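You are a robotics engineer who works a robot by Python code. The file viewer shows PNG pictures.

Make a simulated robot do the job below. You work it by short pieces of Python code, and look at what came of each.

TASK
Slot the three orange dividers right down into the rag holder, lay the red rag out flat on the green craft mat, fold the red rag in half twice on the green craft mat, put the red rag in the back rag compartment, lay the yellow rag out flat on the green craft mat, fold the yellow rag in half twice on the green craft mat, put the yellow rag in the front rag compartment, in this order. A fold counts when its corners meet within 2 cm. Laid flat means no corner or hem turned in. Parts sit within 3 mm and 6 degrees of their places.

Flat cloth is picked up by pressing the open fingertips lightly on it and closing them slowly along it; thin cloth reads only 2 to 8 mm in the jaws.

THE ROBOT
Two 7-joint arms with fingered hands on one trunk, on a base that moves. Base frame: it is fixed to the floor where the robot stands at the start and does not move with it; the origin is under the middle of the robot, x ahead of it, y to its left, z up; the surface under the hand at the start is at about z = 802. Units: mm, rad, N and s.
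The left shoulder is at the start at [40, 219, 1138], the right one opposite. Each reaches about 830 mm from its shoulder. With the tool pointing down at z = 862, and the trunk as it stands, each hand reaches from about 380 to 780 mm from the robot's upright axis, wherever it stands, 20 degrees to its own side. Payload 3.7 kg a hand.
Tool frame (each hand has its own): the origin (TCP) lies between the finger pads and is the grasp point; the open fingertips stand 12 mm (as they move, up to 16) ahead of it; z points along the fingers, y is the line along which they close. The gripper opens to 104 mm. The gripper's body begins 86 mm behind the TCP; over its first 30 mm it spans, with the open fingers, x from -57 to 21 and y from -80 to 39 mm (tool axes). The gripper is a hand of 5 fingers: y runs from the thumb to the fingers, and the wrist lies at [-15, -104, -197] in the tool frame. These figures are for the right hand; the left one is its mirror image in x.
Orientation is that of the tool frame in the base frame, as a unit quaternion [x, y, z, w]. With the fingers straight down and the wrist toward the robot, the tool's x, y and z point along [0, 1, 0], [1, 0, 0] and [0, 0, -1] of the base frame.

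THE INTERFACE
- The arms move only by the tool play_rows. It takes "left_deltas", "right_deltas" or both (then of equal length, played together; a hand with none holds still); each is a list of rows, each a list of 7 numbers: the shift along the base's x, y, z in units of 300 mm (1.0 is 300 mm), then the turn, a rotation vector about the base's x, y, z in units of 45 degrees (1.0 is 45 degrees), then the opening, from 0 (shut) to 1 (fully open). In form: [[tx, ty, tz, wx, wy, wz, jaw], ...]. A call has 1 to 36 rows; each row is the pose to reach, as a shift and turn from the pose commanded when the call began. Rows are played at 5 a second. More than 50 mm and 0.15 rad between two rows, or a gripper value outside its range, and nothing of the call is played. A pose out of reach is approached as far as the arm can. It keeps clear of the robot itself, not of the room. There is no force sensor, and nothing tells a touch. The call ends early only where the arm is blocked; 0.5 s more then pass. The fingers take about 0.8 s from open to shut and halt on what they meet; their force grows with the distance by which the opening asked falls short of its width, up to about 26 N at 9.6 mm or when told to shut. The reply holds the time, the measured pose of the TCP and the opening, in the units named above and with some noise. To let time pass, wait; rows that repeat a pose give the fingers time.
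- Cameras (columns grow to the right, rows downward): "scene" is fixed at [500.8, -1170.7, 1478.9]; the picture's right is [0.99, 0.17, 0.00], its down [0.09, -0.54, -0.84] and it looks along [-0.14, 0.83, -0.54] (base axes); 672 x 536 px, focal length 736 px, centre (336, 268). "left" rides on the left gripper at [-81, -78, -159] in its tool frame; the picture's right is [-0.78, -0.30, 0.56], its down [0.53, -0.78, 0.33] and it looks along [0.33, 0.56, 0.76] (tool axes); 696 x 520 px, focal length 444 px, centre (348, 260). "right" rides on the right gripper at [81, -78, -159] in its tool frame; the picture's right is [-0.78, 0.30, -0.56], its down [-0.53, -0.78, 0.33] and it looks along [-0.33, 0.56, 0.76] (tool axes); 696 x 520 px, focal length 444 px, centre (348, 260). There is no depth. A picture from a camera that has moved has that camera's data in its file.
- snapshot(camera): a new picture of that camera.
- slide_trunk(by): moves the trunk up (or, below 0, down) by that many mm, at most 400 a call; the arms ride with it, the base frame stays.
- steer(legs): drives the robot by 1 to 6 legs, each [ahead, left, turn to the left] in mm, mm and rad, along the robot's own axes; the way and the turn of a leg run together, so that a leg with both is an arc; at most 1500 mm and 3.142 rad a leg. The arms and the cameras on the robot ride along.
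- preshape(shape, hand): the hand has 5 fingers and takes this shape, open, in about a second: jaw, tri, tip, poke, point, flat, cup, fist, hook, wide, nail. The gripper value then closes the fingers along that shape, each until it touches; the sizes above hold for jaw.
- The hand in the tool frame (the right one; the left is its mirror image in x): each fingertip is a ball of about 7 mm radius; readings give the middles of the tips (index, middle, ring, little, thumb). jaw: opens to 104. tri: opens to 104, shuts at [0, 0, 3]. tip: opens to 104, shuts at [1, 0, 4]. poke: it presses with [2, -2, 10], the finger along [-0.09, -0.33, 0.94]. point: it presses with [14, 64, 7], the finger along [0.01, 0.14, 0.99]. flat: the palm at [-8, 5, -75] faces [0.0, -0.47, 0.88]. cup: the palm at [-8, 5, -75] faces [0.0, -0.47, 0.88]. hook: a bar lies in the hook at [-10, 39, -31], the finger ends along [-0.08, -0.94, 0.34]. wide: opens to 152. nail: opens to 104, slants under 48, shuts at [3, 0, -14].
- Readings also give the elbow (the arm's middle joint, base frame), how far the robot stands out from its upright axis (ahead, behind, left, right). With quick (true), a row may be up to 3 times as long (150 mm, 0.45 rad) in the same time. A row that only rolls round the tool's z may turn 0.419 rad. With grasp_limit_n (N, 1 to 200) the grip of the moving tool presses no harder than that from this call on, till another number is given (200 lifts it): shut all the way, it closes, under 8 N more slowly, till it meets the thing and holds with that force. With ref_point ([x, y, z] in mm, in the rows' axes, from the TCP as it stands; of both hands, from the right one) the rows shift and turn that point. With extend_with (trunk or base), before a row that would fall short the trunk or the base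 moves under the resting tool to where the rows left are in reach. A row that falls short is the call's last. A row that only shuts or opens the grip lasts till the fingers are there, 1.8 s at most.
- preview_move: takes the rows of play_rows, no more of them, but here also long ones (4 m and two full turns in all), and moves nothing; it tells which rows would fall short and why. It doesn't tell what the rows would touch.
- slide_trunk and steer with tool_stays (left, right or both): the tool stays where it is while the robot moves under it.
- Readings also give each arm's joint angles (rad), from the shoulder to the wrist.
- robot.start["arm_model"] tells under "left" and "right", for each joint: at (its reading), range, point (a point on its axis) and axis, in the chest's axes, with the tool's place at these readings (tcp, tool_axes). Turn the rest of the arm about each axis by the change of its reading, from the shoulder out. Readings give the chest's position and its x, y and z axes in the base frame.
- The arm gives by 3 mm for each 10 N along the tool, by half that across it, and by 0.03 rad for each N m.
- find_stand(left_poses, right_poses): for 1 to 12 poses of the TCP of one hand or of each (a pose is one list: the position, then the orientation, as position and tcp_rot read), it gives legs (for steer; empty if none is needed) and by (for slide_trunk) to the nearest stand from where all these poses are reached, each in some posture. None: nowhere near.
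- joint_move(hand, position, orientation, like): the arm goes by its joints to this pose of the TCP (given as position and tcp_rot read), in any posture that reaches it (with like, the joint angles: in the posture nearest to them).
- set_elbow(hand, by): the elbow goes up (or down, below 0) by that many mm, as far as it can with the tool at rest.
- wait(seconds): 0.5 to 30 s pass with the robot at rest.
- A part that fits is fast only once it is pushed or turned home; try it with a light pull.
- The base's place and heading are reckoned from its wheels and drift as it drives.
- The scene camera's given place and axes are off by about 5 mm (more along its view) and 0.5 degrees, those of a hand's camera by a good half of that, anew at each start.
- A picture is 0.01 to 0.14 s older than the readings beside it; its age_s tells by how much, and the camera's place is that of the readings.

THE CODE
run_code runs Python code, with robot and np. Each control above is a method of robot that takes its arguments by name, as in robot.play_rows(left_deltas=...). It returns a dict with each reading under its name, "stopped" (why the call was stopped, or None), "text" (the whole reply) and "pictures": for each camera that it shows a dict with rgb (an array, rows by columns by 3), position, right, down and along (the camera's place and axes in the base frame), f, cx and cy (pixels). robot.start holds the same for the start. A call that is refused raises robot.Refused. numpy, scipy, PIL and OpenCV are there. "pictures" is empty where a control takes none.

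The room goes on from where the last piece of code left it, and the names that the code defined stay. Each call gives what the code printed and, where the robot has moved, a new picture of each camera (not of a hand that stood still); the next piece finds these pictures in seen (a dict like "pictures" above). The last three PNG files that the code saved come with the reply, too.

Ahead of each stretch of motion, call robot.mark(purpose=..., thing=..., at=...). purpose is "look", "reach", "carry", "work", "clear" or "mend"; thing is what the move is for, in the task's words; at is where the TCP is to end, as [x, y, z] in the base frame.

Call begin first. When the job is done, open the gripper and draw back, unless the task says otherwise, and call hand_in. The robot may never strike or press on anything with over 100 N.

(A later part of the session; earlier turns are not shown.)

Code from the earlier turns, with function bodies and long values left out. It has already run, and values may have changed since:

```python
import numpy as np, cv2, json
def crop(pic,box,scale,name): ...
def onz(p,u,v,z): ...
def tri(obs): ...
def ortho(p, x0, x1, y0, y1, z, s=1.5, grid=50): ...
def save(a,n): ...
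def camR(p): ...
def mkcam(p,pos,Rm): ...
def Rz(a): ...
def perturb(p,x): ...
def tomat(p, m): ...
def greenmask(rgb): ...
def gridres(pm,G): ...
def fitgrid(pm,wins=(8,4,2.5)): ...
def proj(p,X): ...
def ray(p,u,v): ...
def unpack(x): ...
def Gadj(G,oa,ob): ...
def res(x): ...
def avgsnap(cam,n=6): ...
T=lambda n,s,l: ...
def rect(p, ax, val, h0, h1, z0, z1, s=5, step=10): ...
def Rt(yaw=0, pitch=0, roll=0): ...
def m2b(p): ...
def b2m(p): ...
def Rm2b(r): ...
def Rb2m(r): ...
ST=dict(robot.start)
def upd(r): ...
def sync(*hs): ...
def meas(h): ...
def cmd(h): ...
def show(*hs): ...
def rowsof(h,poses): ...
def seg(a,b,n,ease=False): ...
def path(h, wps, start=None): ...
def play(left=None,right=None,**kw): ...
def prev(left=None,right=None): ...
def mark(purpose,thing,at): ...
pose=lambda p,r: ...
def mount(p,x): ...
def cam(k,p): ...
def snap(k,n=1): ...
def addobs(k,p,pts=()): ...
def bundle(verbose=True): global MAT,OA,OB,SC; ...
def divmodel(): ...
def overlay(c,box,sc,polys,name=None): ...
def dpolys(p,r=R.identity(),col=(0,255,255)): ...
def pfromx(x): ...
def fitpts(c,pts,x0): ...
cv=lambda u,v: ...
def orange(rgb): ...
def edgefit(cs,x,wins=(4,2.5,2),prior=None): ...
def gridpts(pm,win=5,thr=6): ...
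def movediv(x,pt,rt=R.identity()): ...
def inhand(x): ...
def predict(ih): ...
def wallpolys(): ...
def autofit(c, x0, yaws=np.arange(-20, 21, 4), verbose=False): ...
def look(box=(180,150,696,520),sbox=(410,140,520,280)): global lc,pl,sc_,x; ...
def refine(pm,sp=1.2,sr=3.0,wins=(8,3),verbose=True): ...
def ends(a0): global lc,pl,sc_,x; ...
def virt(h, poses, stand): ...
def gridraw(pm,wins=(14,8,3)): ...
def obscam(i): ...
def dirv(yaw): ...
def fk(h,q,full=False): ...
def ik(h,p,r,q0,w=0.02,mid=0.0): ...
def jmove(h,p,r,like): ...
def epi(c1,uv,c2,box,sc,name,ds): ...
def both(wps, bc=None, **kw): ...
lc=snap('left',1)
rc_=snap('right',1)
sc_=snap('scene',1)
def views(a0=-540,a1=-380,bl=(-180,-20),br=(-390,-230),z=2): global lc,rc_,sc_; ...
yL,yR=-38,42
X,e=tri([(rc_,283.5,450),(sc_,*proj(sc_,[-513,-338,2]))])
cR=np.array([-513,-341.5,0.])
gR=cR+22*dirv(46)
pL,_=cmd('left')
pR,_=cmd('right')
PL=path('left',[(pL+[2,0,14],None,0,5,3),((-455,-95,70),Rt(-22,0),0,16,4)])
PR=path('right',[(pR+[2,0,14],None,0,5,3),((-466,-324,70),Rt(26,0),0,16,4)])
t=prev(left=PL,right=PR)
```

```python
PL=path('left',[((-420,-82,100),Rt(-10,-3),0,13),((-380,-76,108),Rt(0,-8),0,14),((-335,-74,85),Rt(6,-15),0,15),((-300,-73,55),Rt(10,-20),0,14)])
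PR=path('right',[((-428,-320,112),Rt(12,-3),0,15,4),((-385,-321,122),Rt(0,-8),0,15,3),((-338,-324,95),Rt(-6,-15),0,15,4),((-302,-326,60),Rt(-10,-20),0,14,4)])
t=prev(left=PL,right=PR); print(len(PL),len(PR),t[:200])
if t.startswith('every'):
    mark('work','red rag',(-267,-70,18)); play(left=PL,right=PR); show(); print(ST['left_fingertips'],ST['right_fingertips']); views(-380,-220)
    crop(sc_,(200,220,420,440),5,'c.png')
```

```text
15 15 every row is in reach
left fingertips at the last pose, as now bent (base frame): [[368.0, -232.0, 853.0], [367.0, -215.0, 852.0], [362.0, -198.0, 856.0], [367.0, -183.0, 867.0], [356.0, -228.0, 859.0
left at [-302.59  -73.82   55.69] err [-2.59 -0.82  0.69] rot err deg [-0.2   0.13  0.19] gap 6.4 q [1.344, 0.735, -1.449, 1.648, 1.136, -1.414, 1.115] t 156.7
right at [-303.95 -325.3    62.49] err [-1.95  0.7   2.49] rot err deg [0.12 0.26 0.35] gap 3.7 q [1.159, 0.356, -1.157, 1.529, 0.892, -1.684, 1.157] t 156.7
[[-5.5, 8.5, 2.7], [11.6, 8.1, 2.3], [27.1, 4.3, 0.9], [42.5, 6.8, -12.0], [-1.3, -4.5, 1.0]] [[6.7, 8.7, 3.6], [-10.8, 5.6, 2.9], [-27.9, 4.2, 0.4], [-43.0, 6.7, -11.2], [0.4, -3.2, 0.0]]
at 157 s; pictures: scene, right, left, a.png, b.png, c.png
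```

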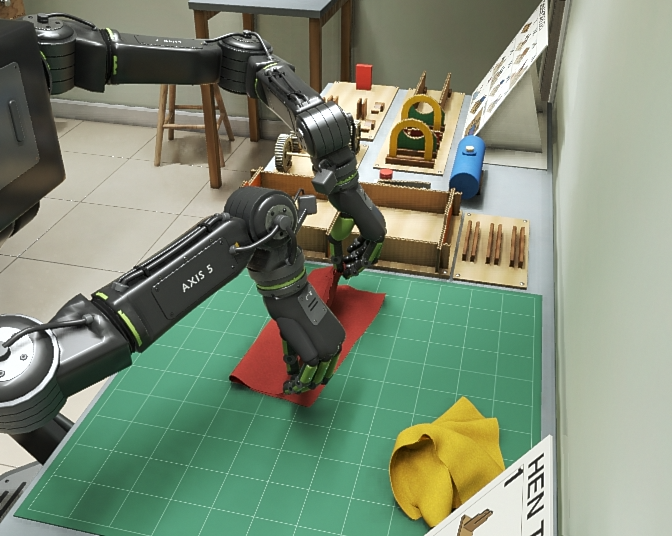

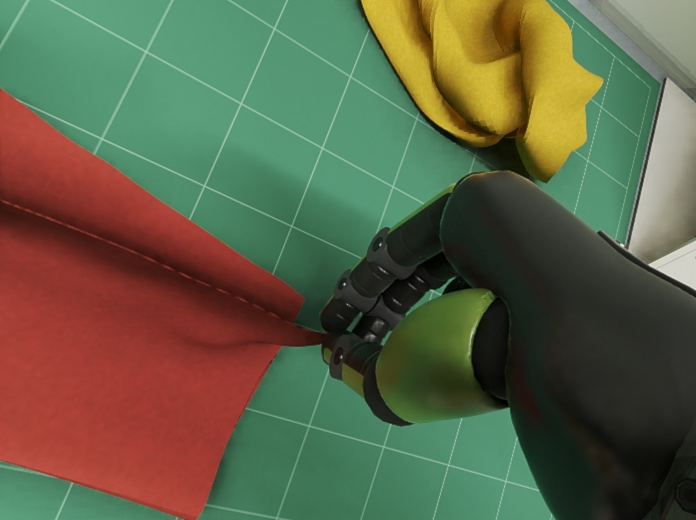

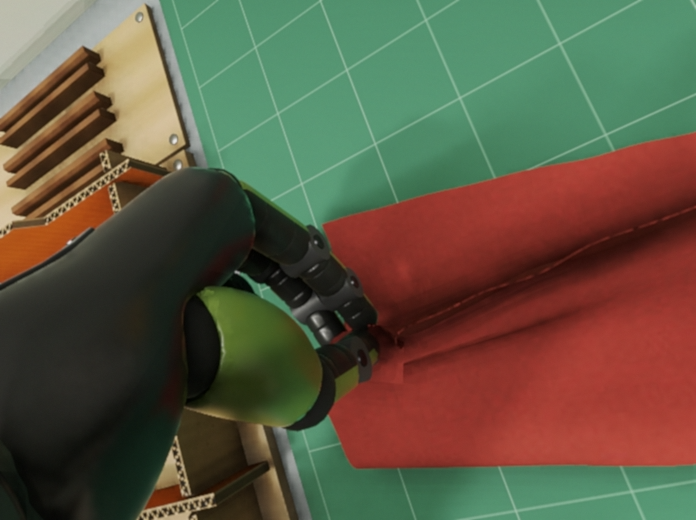

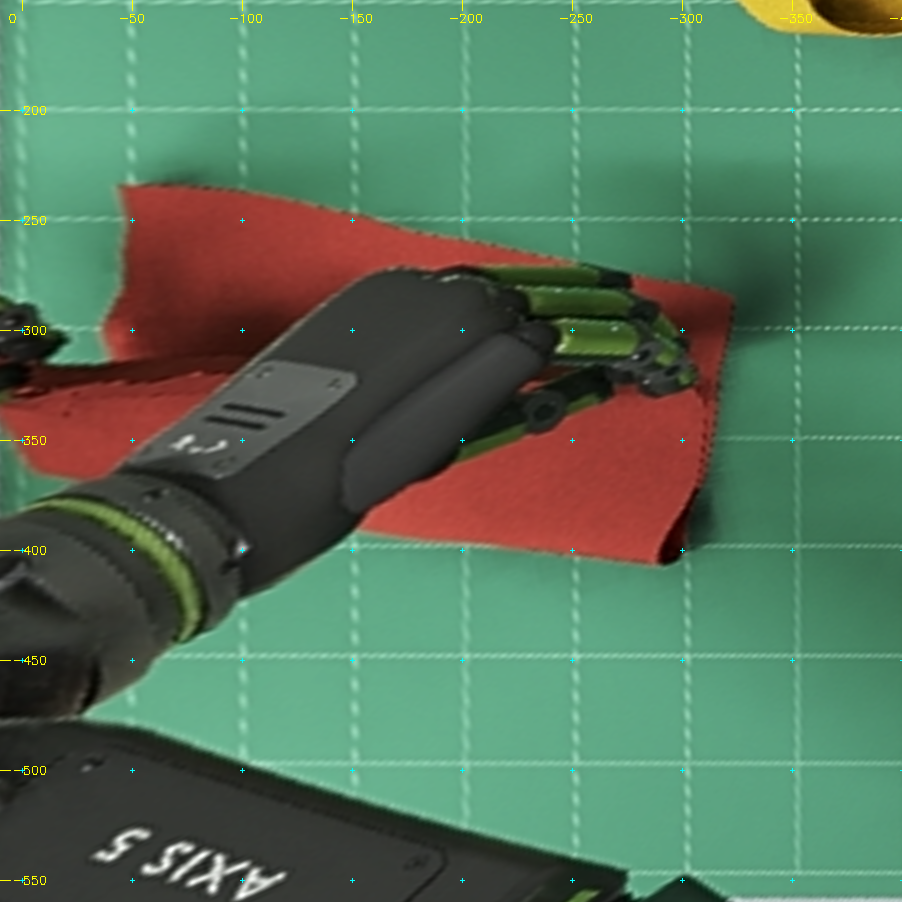

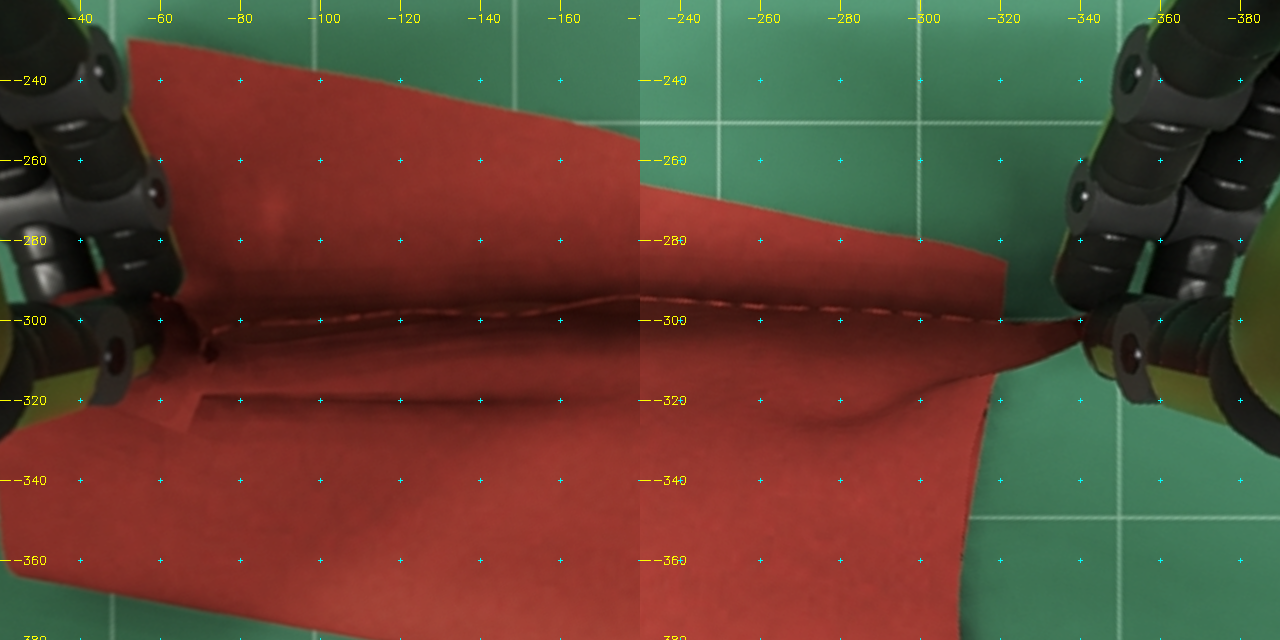

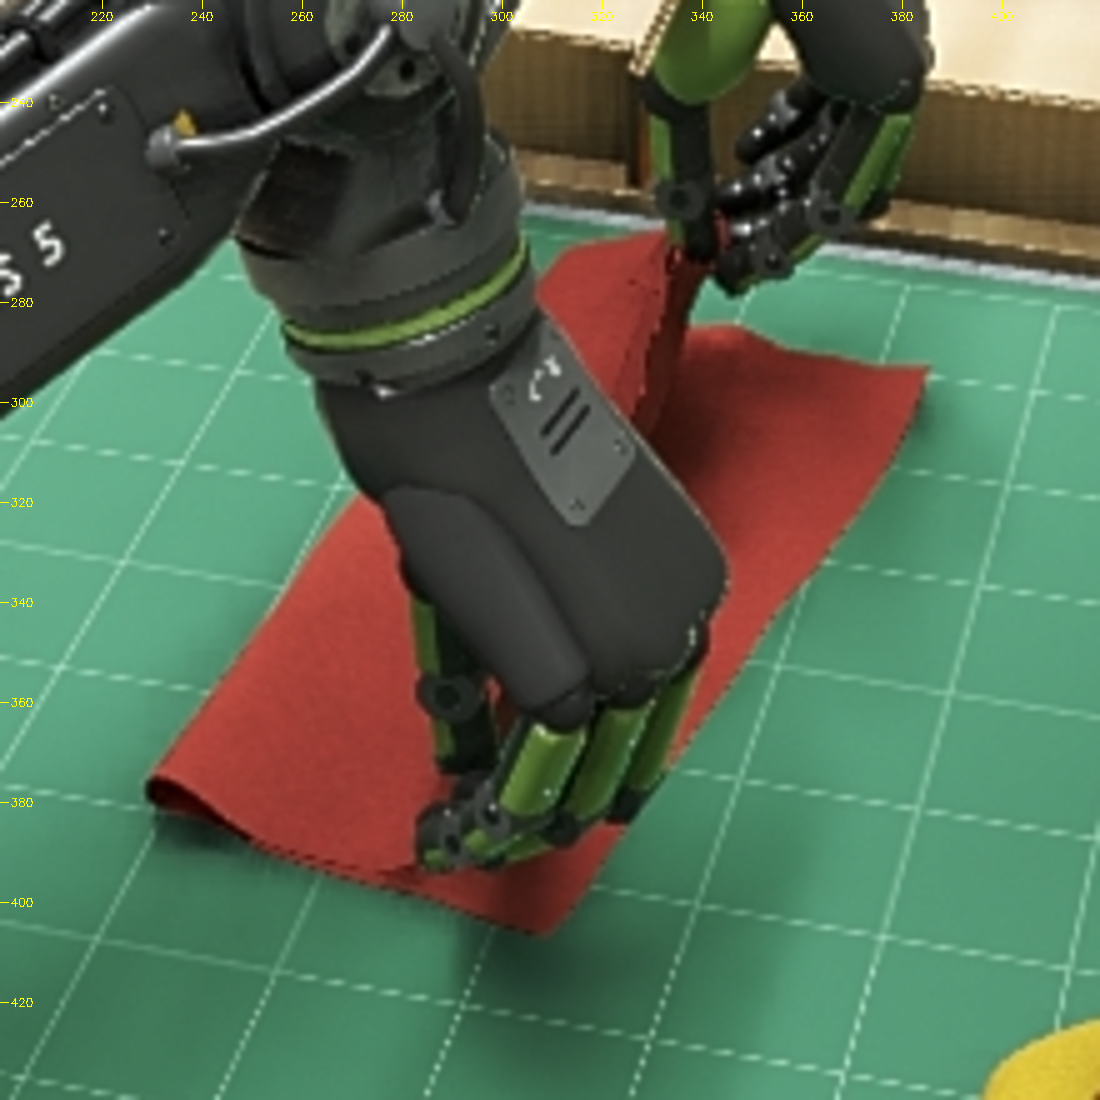

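```python
FL=np.array([-231,-52,0.]); FR=np.array([-285,-322,0.])
def cf(FL,FR):
    v=(FL-FR)/np.linalg.norm(FL-FR); return np.array([v[1],-v[0],0]),v,np.degrees(np.arctan2(-v[0],v[1]))
u,v,cy=cf(FL,FR); Z=np.array([0,0,1.])
PL=path('left',[(FL-105*u-25*v+82*Z,Rt(cy+6,-10),0,10,8)]); PR=path('right',[(FR-70*u+2*v+98*Z,Rt(cy,-14),0,16,4),(FR-118*u+6*v+112*Z,Rt(cy,-8),0,13,4)])
t=prev(left=PL,right=PR); print(len(PL),len(PR),t[:200])
if t.startswith('every'):
    mark('mend','red rag',PL[-1][0]); play(left=PL,right=PR); show(); views(-440,-210)
    crop(sc_,(200,220,420,440),5,'c.png')
```

```text
8 9 every row is in reach
left fingertips at the last pose, as now bent (base frame): [[331.0, -214.0, 881.0], [333.0, -197.0, 881.0], [332.0, -180.0, 884.0], [340.0, -166.0, 896.0], [318.0, -208.0, 885.0
left at [-339.99  -56.23   83.59] err [-1.13 -0.3   1.59] rot err deg [0.07 0.34 0.09] gap 6.4 q [1.361, 0.948, -1.468, 1.974, 1.04, -1.286, 0.997] t 159.6
right at [-400.19 -294.41  111.39] err [-0.66 -1.44 -0.61] rot err deg [0.11 0.66 0.22] gap 3.7 q [1.367, 0.401, -1.428, 2.044, 0.934, -1.803, 1.71] t 159.6
at 160 s; pictures: scene, right, left, a.png, b.png, c.png
```

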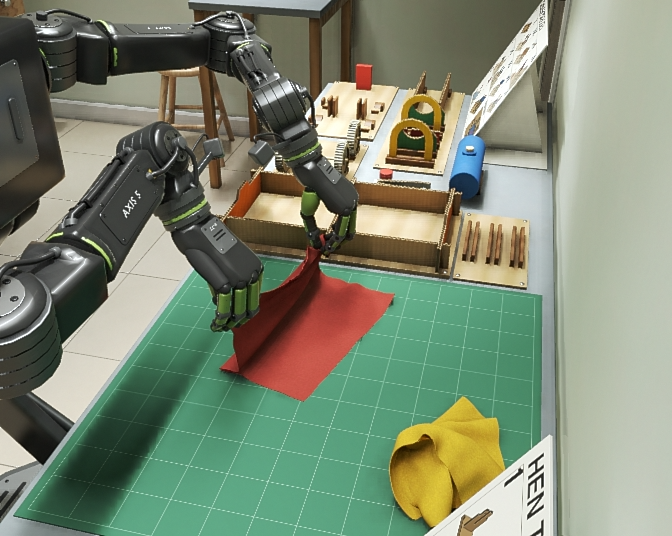

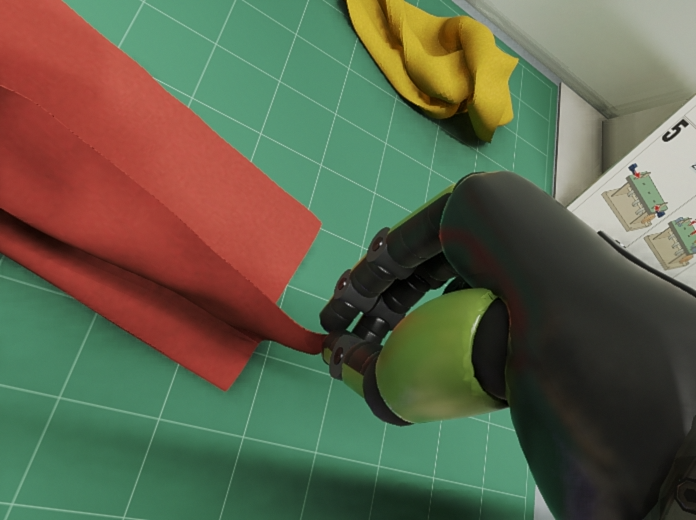

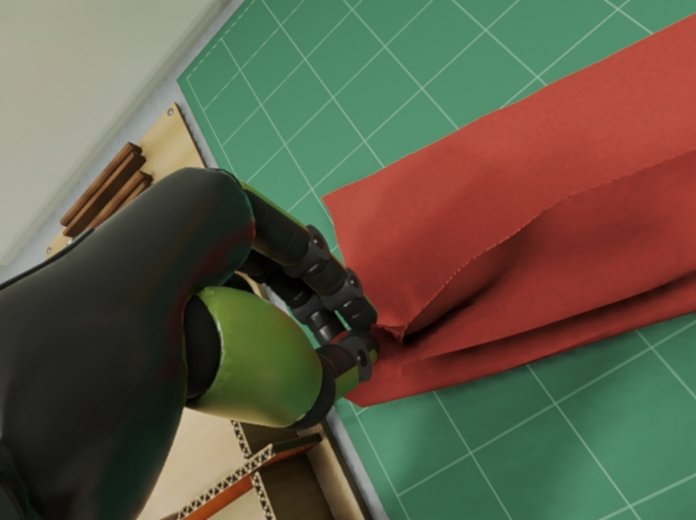

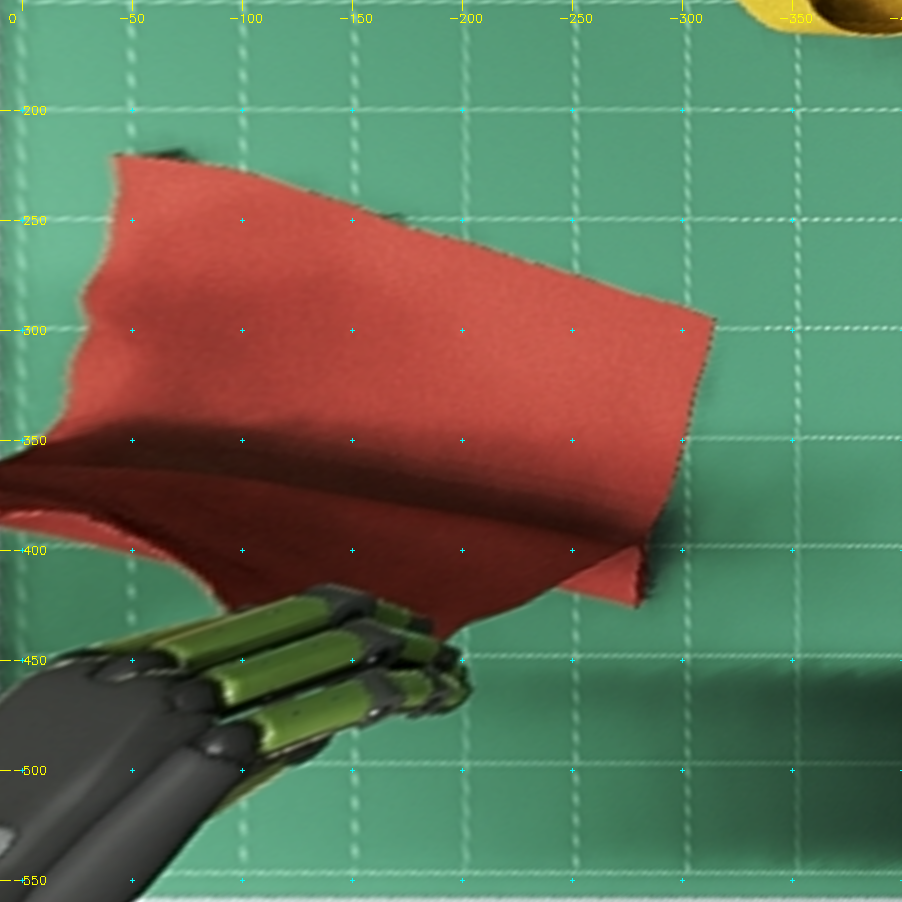

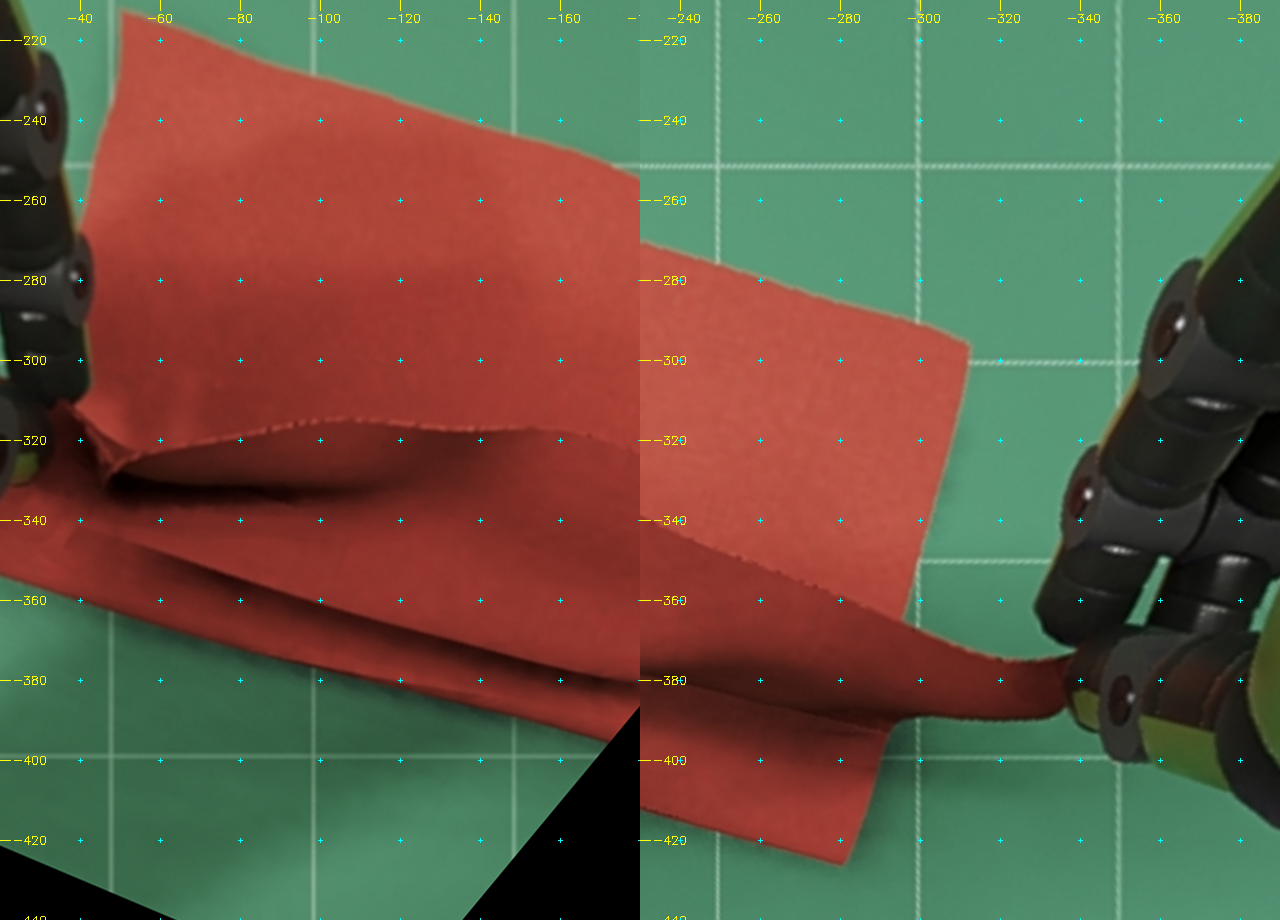

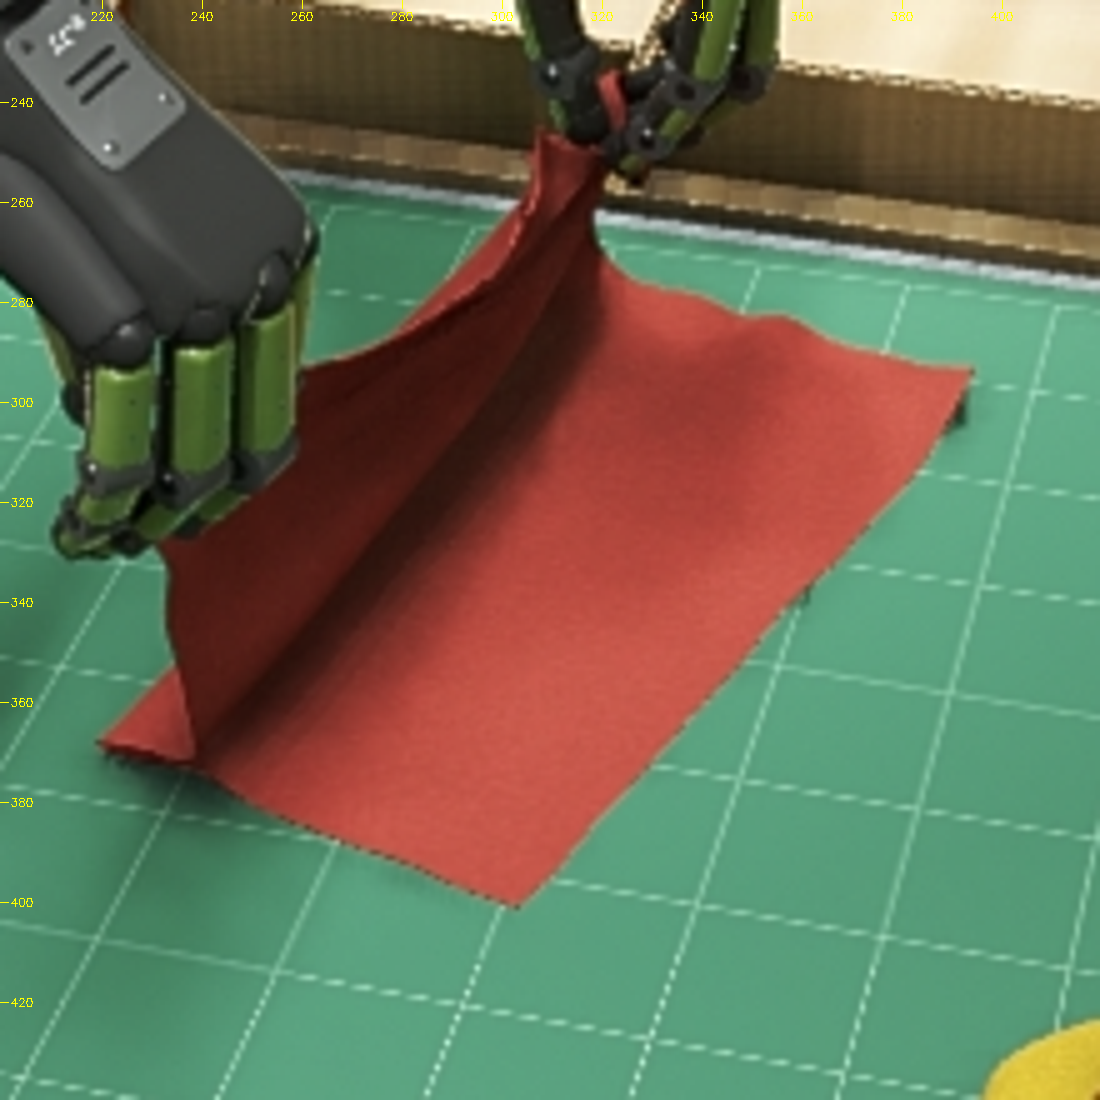

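```python
def redmask(rgb,col='red'):
    h=cv2.cvtColor(rgb,cv2.COLOR_RGB2HSV)
    if col=='red': return ((h[...,0]<8)|(h[...,0]>170))&(h[...,1]>90)&(h[...,2]>25)
    return (h[...,0]>15)&(h[...,0]<32)&(h[...,1]>130)&(h[...,2]>40)
def corner(c,near,d,z=2,rad=30,col='red'):
    a=ortho(c,near[0]-rad,near[0]+rad,near[1]-rad,near[1]+rad,z,4,0); m=redmask(a,col); ii,jj=np.nonzero(m)
    P=np.c_[near[0]+rad-(ii+.5)/4,near[1]+rad-(jj+.5)/4]; return np.r_[P[(P@np.array(d[:2])).argmax()],0]
def farcorners():
    global FL,FR,u,v,cy
    lc=refine(snap('left',1),verbose=False); rc_=refine(snap('right',1),verbose=False)
    FL=corner(lc,FL,u+v); FR=corner(rc_,FR,u-v); u,v,cy=cf(FL,FR); print(ST['clock'],FL,FR,round(cy,1))
FL=np.array([-216,-50,0.]);FR=np.array([-296,-312,0.]);u,v,cy=cf(FL,FR)
farcorners(); upd(robot.wait(seconds=1.0)); farcorners()
```

```text
159.6 [-213.88  -51.38    0.  ] [-296.38 -311.38    0.  ] -17.6
160.7 [-213.75  -51.25    0.  ] [-296.5  -311.75    0.  ] -17.6
at 161 s; pictures: scene
```

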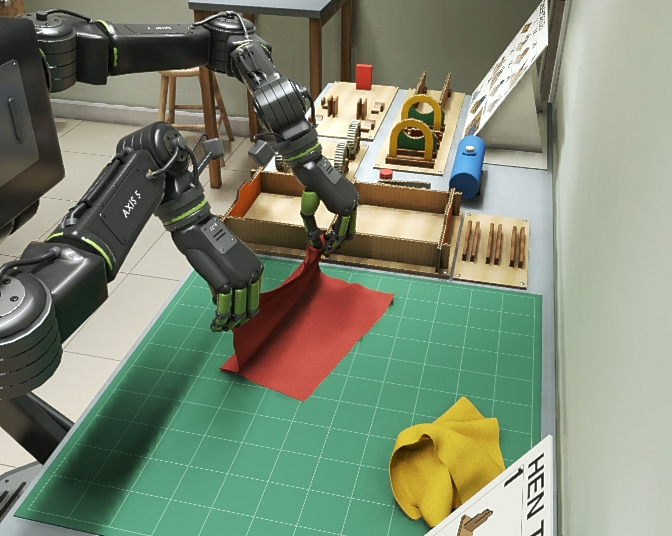

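```python
PL=path('left',[(FL-82*u-26*v+56*Z,Rt(cy+8,-16),0,12,4),(FL-52*u-24*v+33*Z,Rt(cy+10,-22),0,12,4)]); PR=path('right',[(FR-68*u+2*v+72*Z,Rt(cy-2,-16),0,15,4),(FR-33*u+4*v+38*Z,Rt(cy-4,-22),0,15,4)])
t=prev(left=PL,right=PR); print(len(PL),len(PR),t[:200])
if t.startswith('every'):
    mark('work','red rag',FL-22*u-22*v+17*Z); play(left=PL,right=PR); show(); farcorners(); views(-440,-190,(-160,0),(-370,-210))
    crop(sc_,(200,220,420,440),5,'c.png')
```

```text
8 8 every row is in reach
left fingertips at the last pose, as now bent (base frame): [[396.0, -221.0, 830.0], [400.0, -205.0, 830.0], [401.0, -187.0, 834.0], [411.0, -174.0, 845.0], [386.0, -214.0, 837.0
left at [-273.75  -57.14   33.09] err [-3.17  1.24  0.09] rot err deg [ 0.05 -0.04  0.18] gap 6.4 q [1.34, 0.693, -1.475, 1.438, 1.241, -1.281, 0.651] t 162.8
right at [-328.36 -298.93   39.49] err [-1.62 -0.98  1.49] rot err deg [0.06 0.23 0.29] gap 3.7 q [1.279, 0.34, -1.417, 1.55, 1.033, -1.607, 1.534] t 162.8
162.8 [-184.88  -24.88    0.  ] [-304.62 -303.12    0.  ] -23.3
at 163 s; pictures: scene, right, left, a.png, b.png, c.png
```

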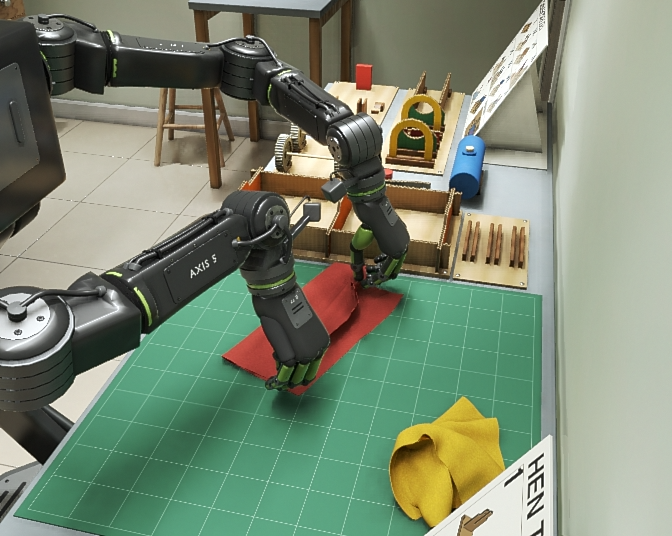

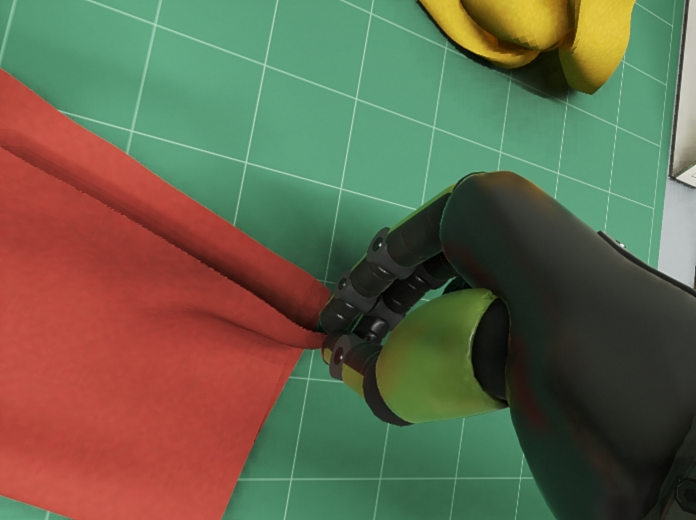

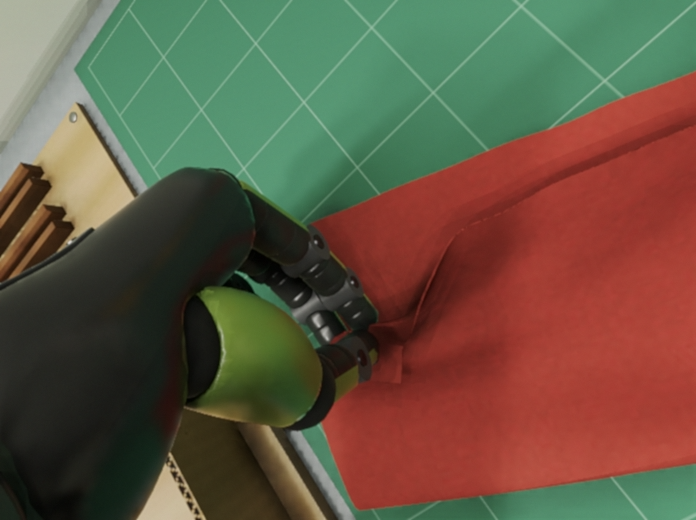

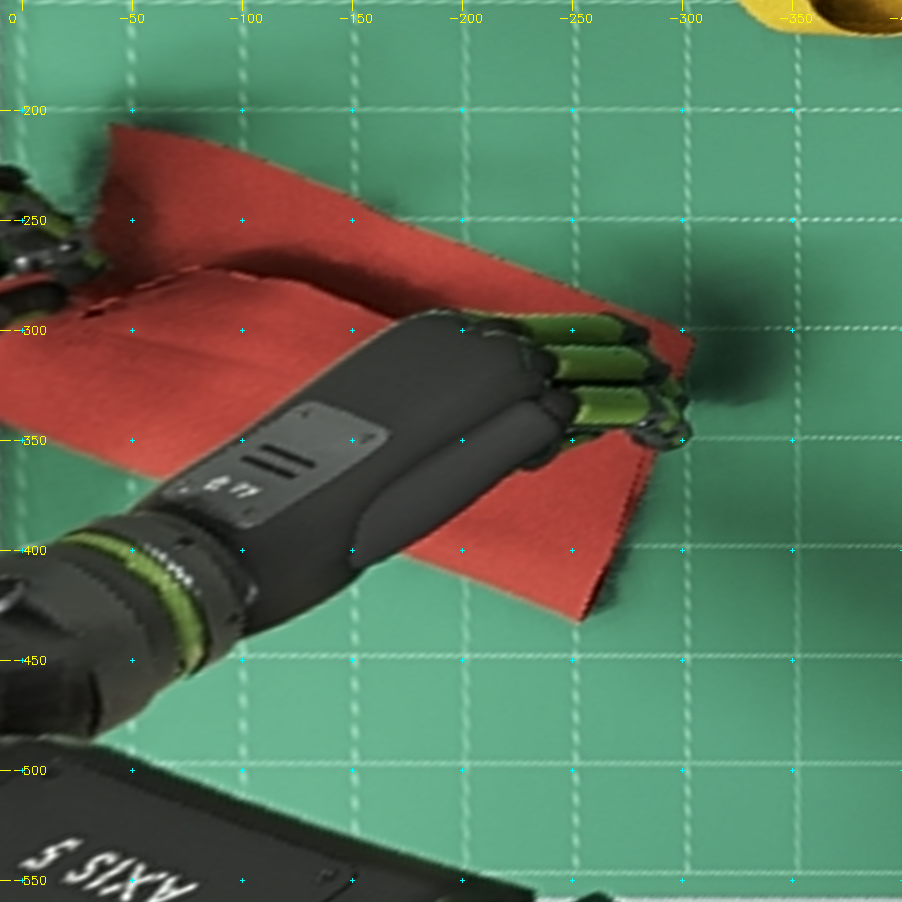

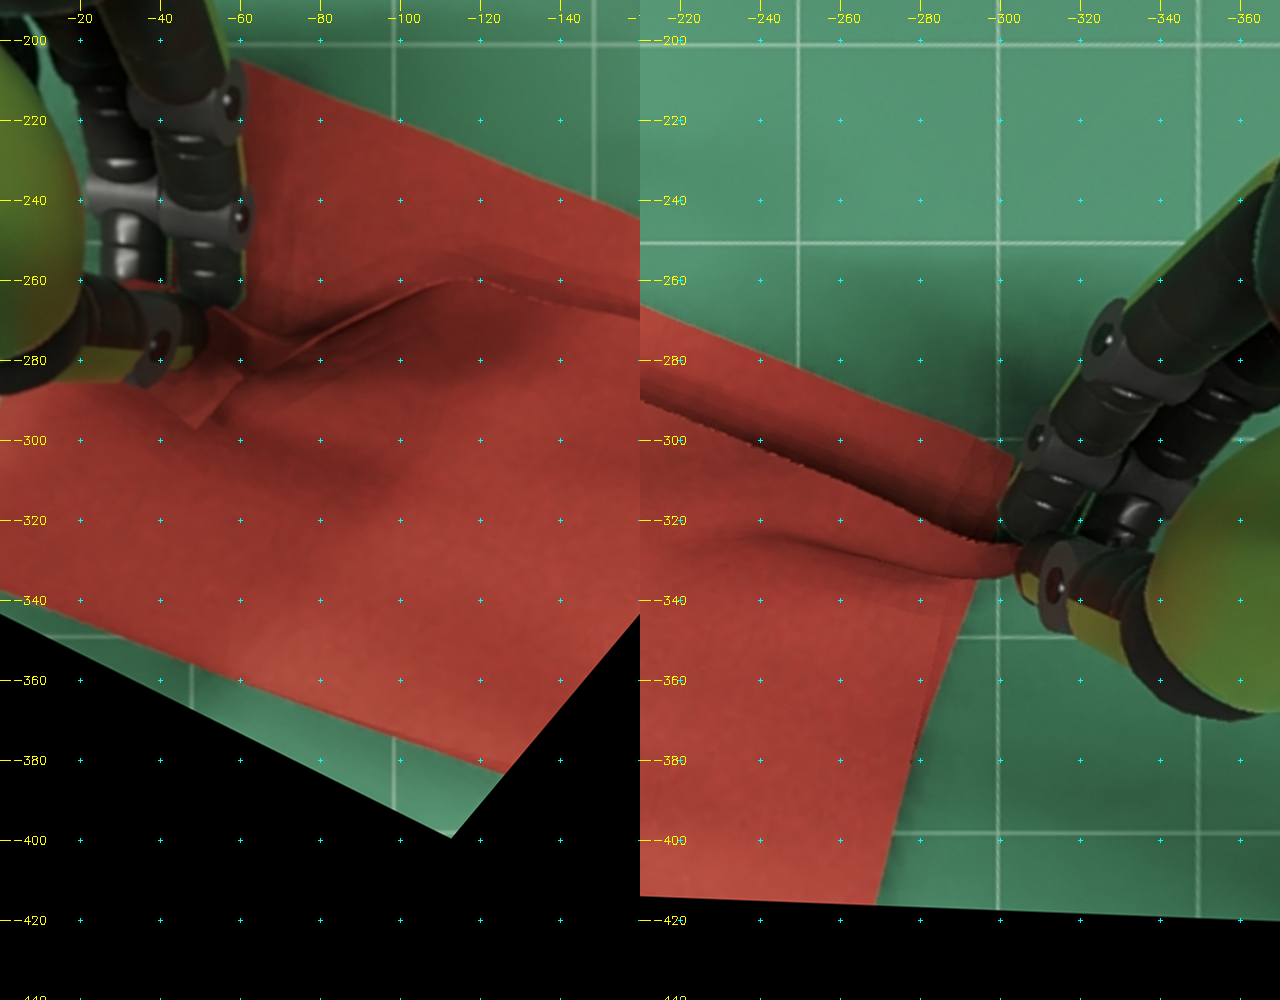

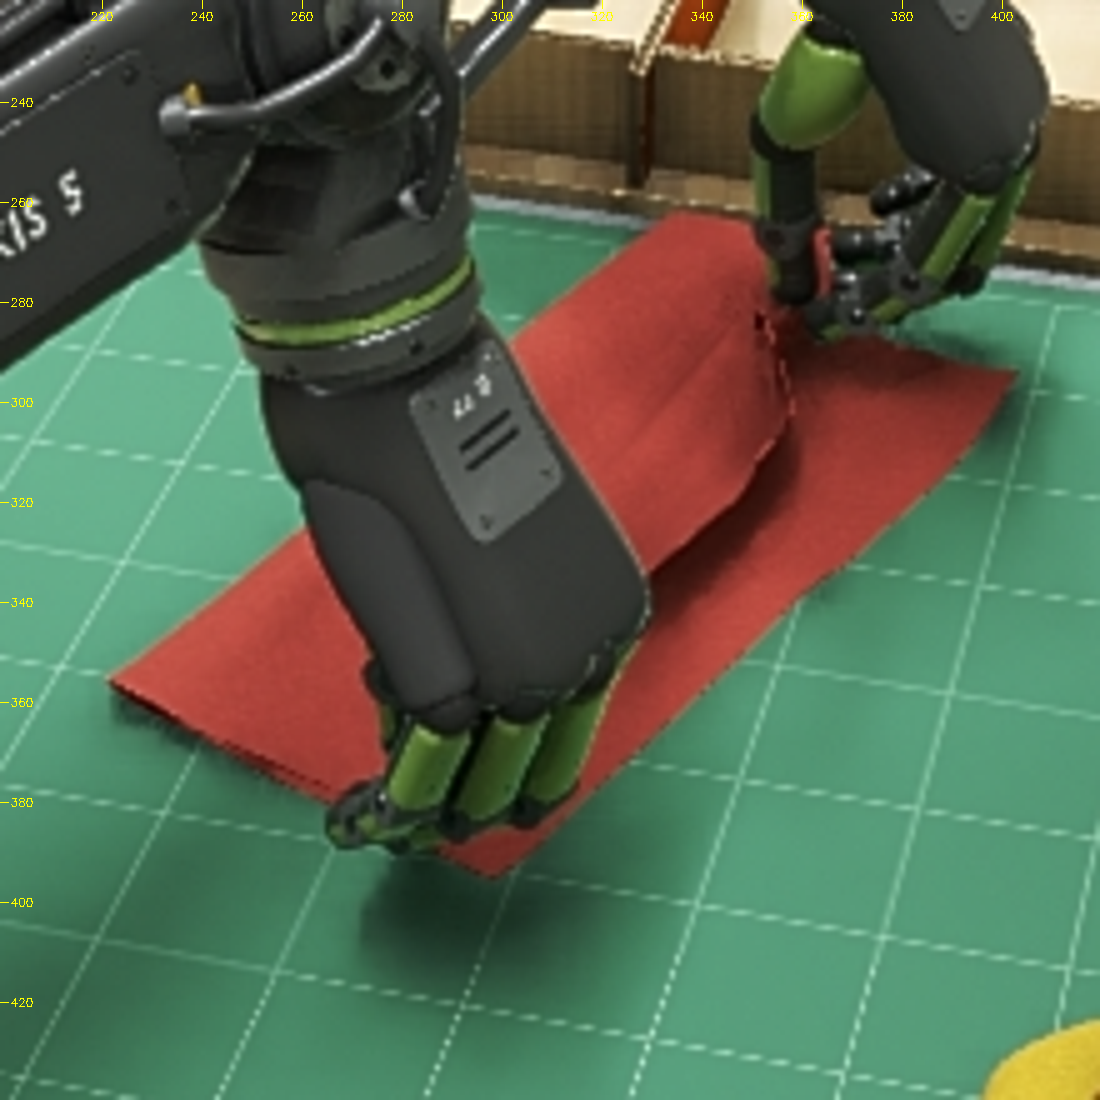

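```python
FL=np.array([-200,-49,0.]); FR=np.array([-306,-301,0.]); u,v,cy=cf(FL,FR)
eL=FL-33*u-31*v+16*Z; eR=FR-6*u+1*v+15*Z
PL=path('left',[(eL,Rt(cy+12,-24),0,10,4)]); PR=path('right',[(eR,Rt(cy-2,-24),0,10,4)])
PL+=path('left',[(eL+2*Z,None,0.18,10,2),(eL+10*Z+4*u,Rt(cy+12,-14),0.4,10,2),(eL+55*Z+8*u,Rt(cy+12,-5),0.5,16)],PL[-1]); PR+=path('right',[(eR+2*Z,None,0.18,10,2),(eR+10*Z+4*u,Rt(cy-2,-14),0.4,10,2),(eR+55*Z+8*u,Rt(cy+5,-5),0.5,16)],PR[-1])
t=prev(left=PL,right=PR); print(len(PL),len(PR),t[:200])
if t.startswith('every'):
    mark('work','red rag',eL); play(left=PL[:4],right=PR[:4]); mark('clear','red rag',PL[-1][0]); play(left=PL[4:],right=PR[4:]); upd(robot.wait(seconds=1.0)); show(); views(-440,-170,(-160,0),(-370,-210))
    crop(sc_,(200,220,420,440),5,'c.png')
```

```text
11 11 every row is in reach
left fingertips at the last pose, as now bent (base frame): [[433.0, -234.0, 870.0], [437.0, -218.0, 871.0], [437.0, -200.0, 873.0], [445.0, -187.0, 886.0], [421.0, -226.0, 874.0
left at [-235.28  -66.13   69.59] err [-0.21  1.75 -1.41] rot err deg [-0.01  0.07 -0.09] gap 50.5 q [1.342, 0.757, -1.445, 1.567, 1.049, -1.094, 0.714] t 167.3
right at [-304.09 -300.34   68.59] err [-0.33  0.51 -1.41] rot err deg [-0.08  0.45  0.26] gap 50.2 q [1.342, 0.34, -1.497, 1.686, 0.805, -1.623, 1.611] t 167.3
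at 167 s; pictures: scene, right, left, a.png, b.png, c.png
```

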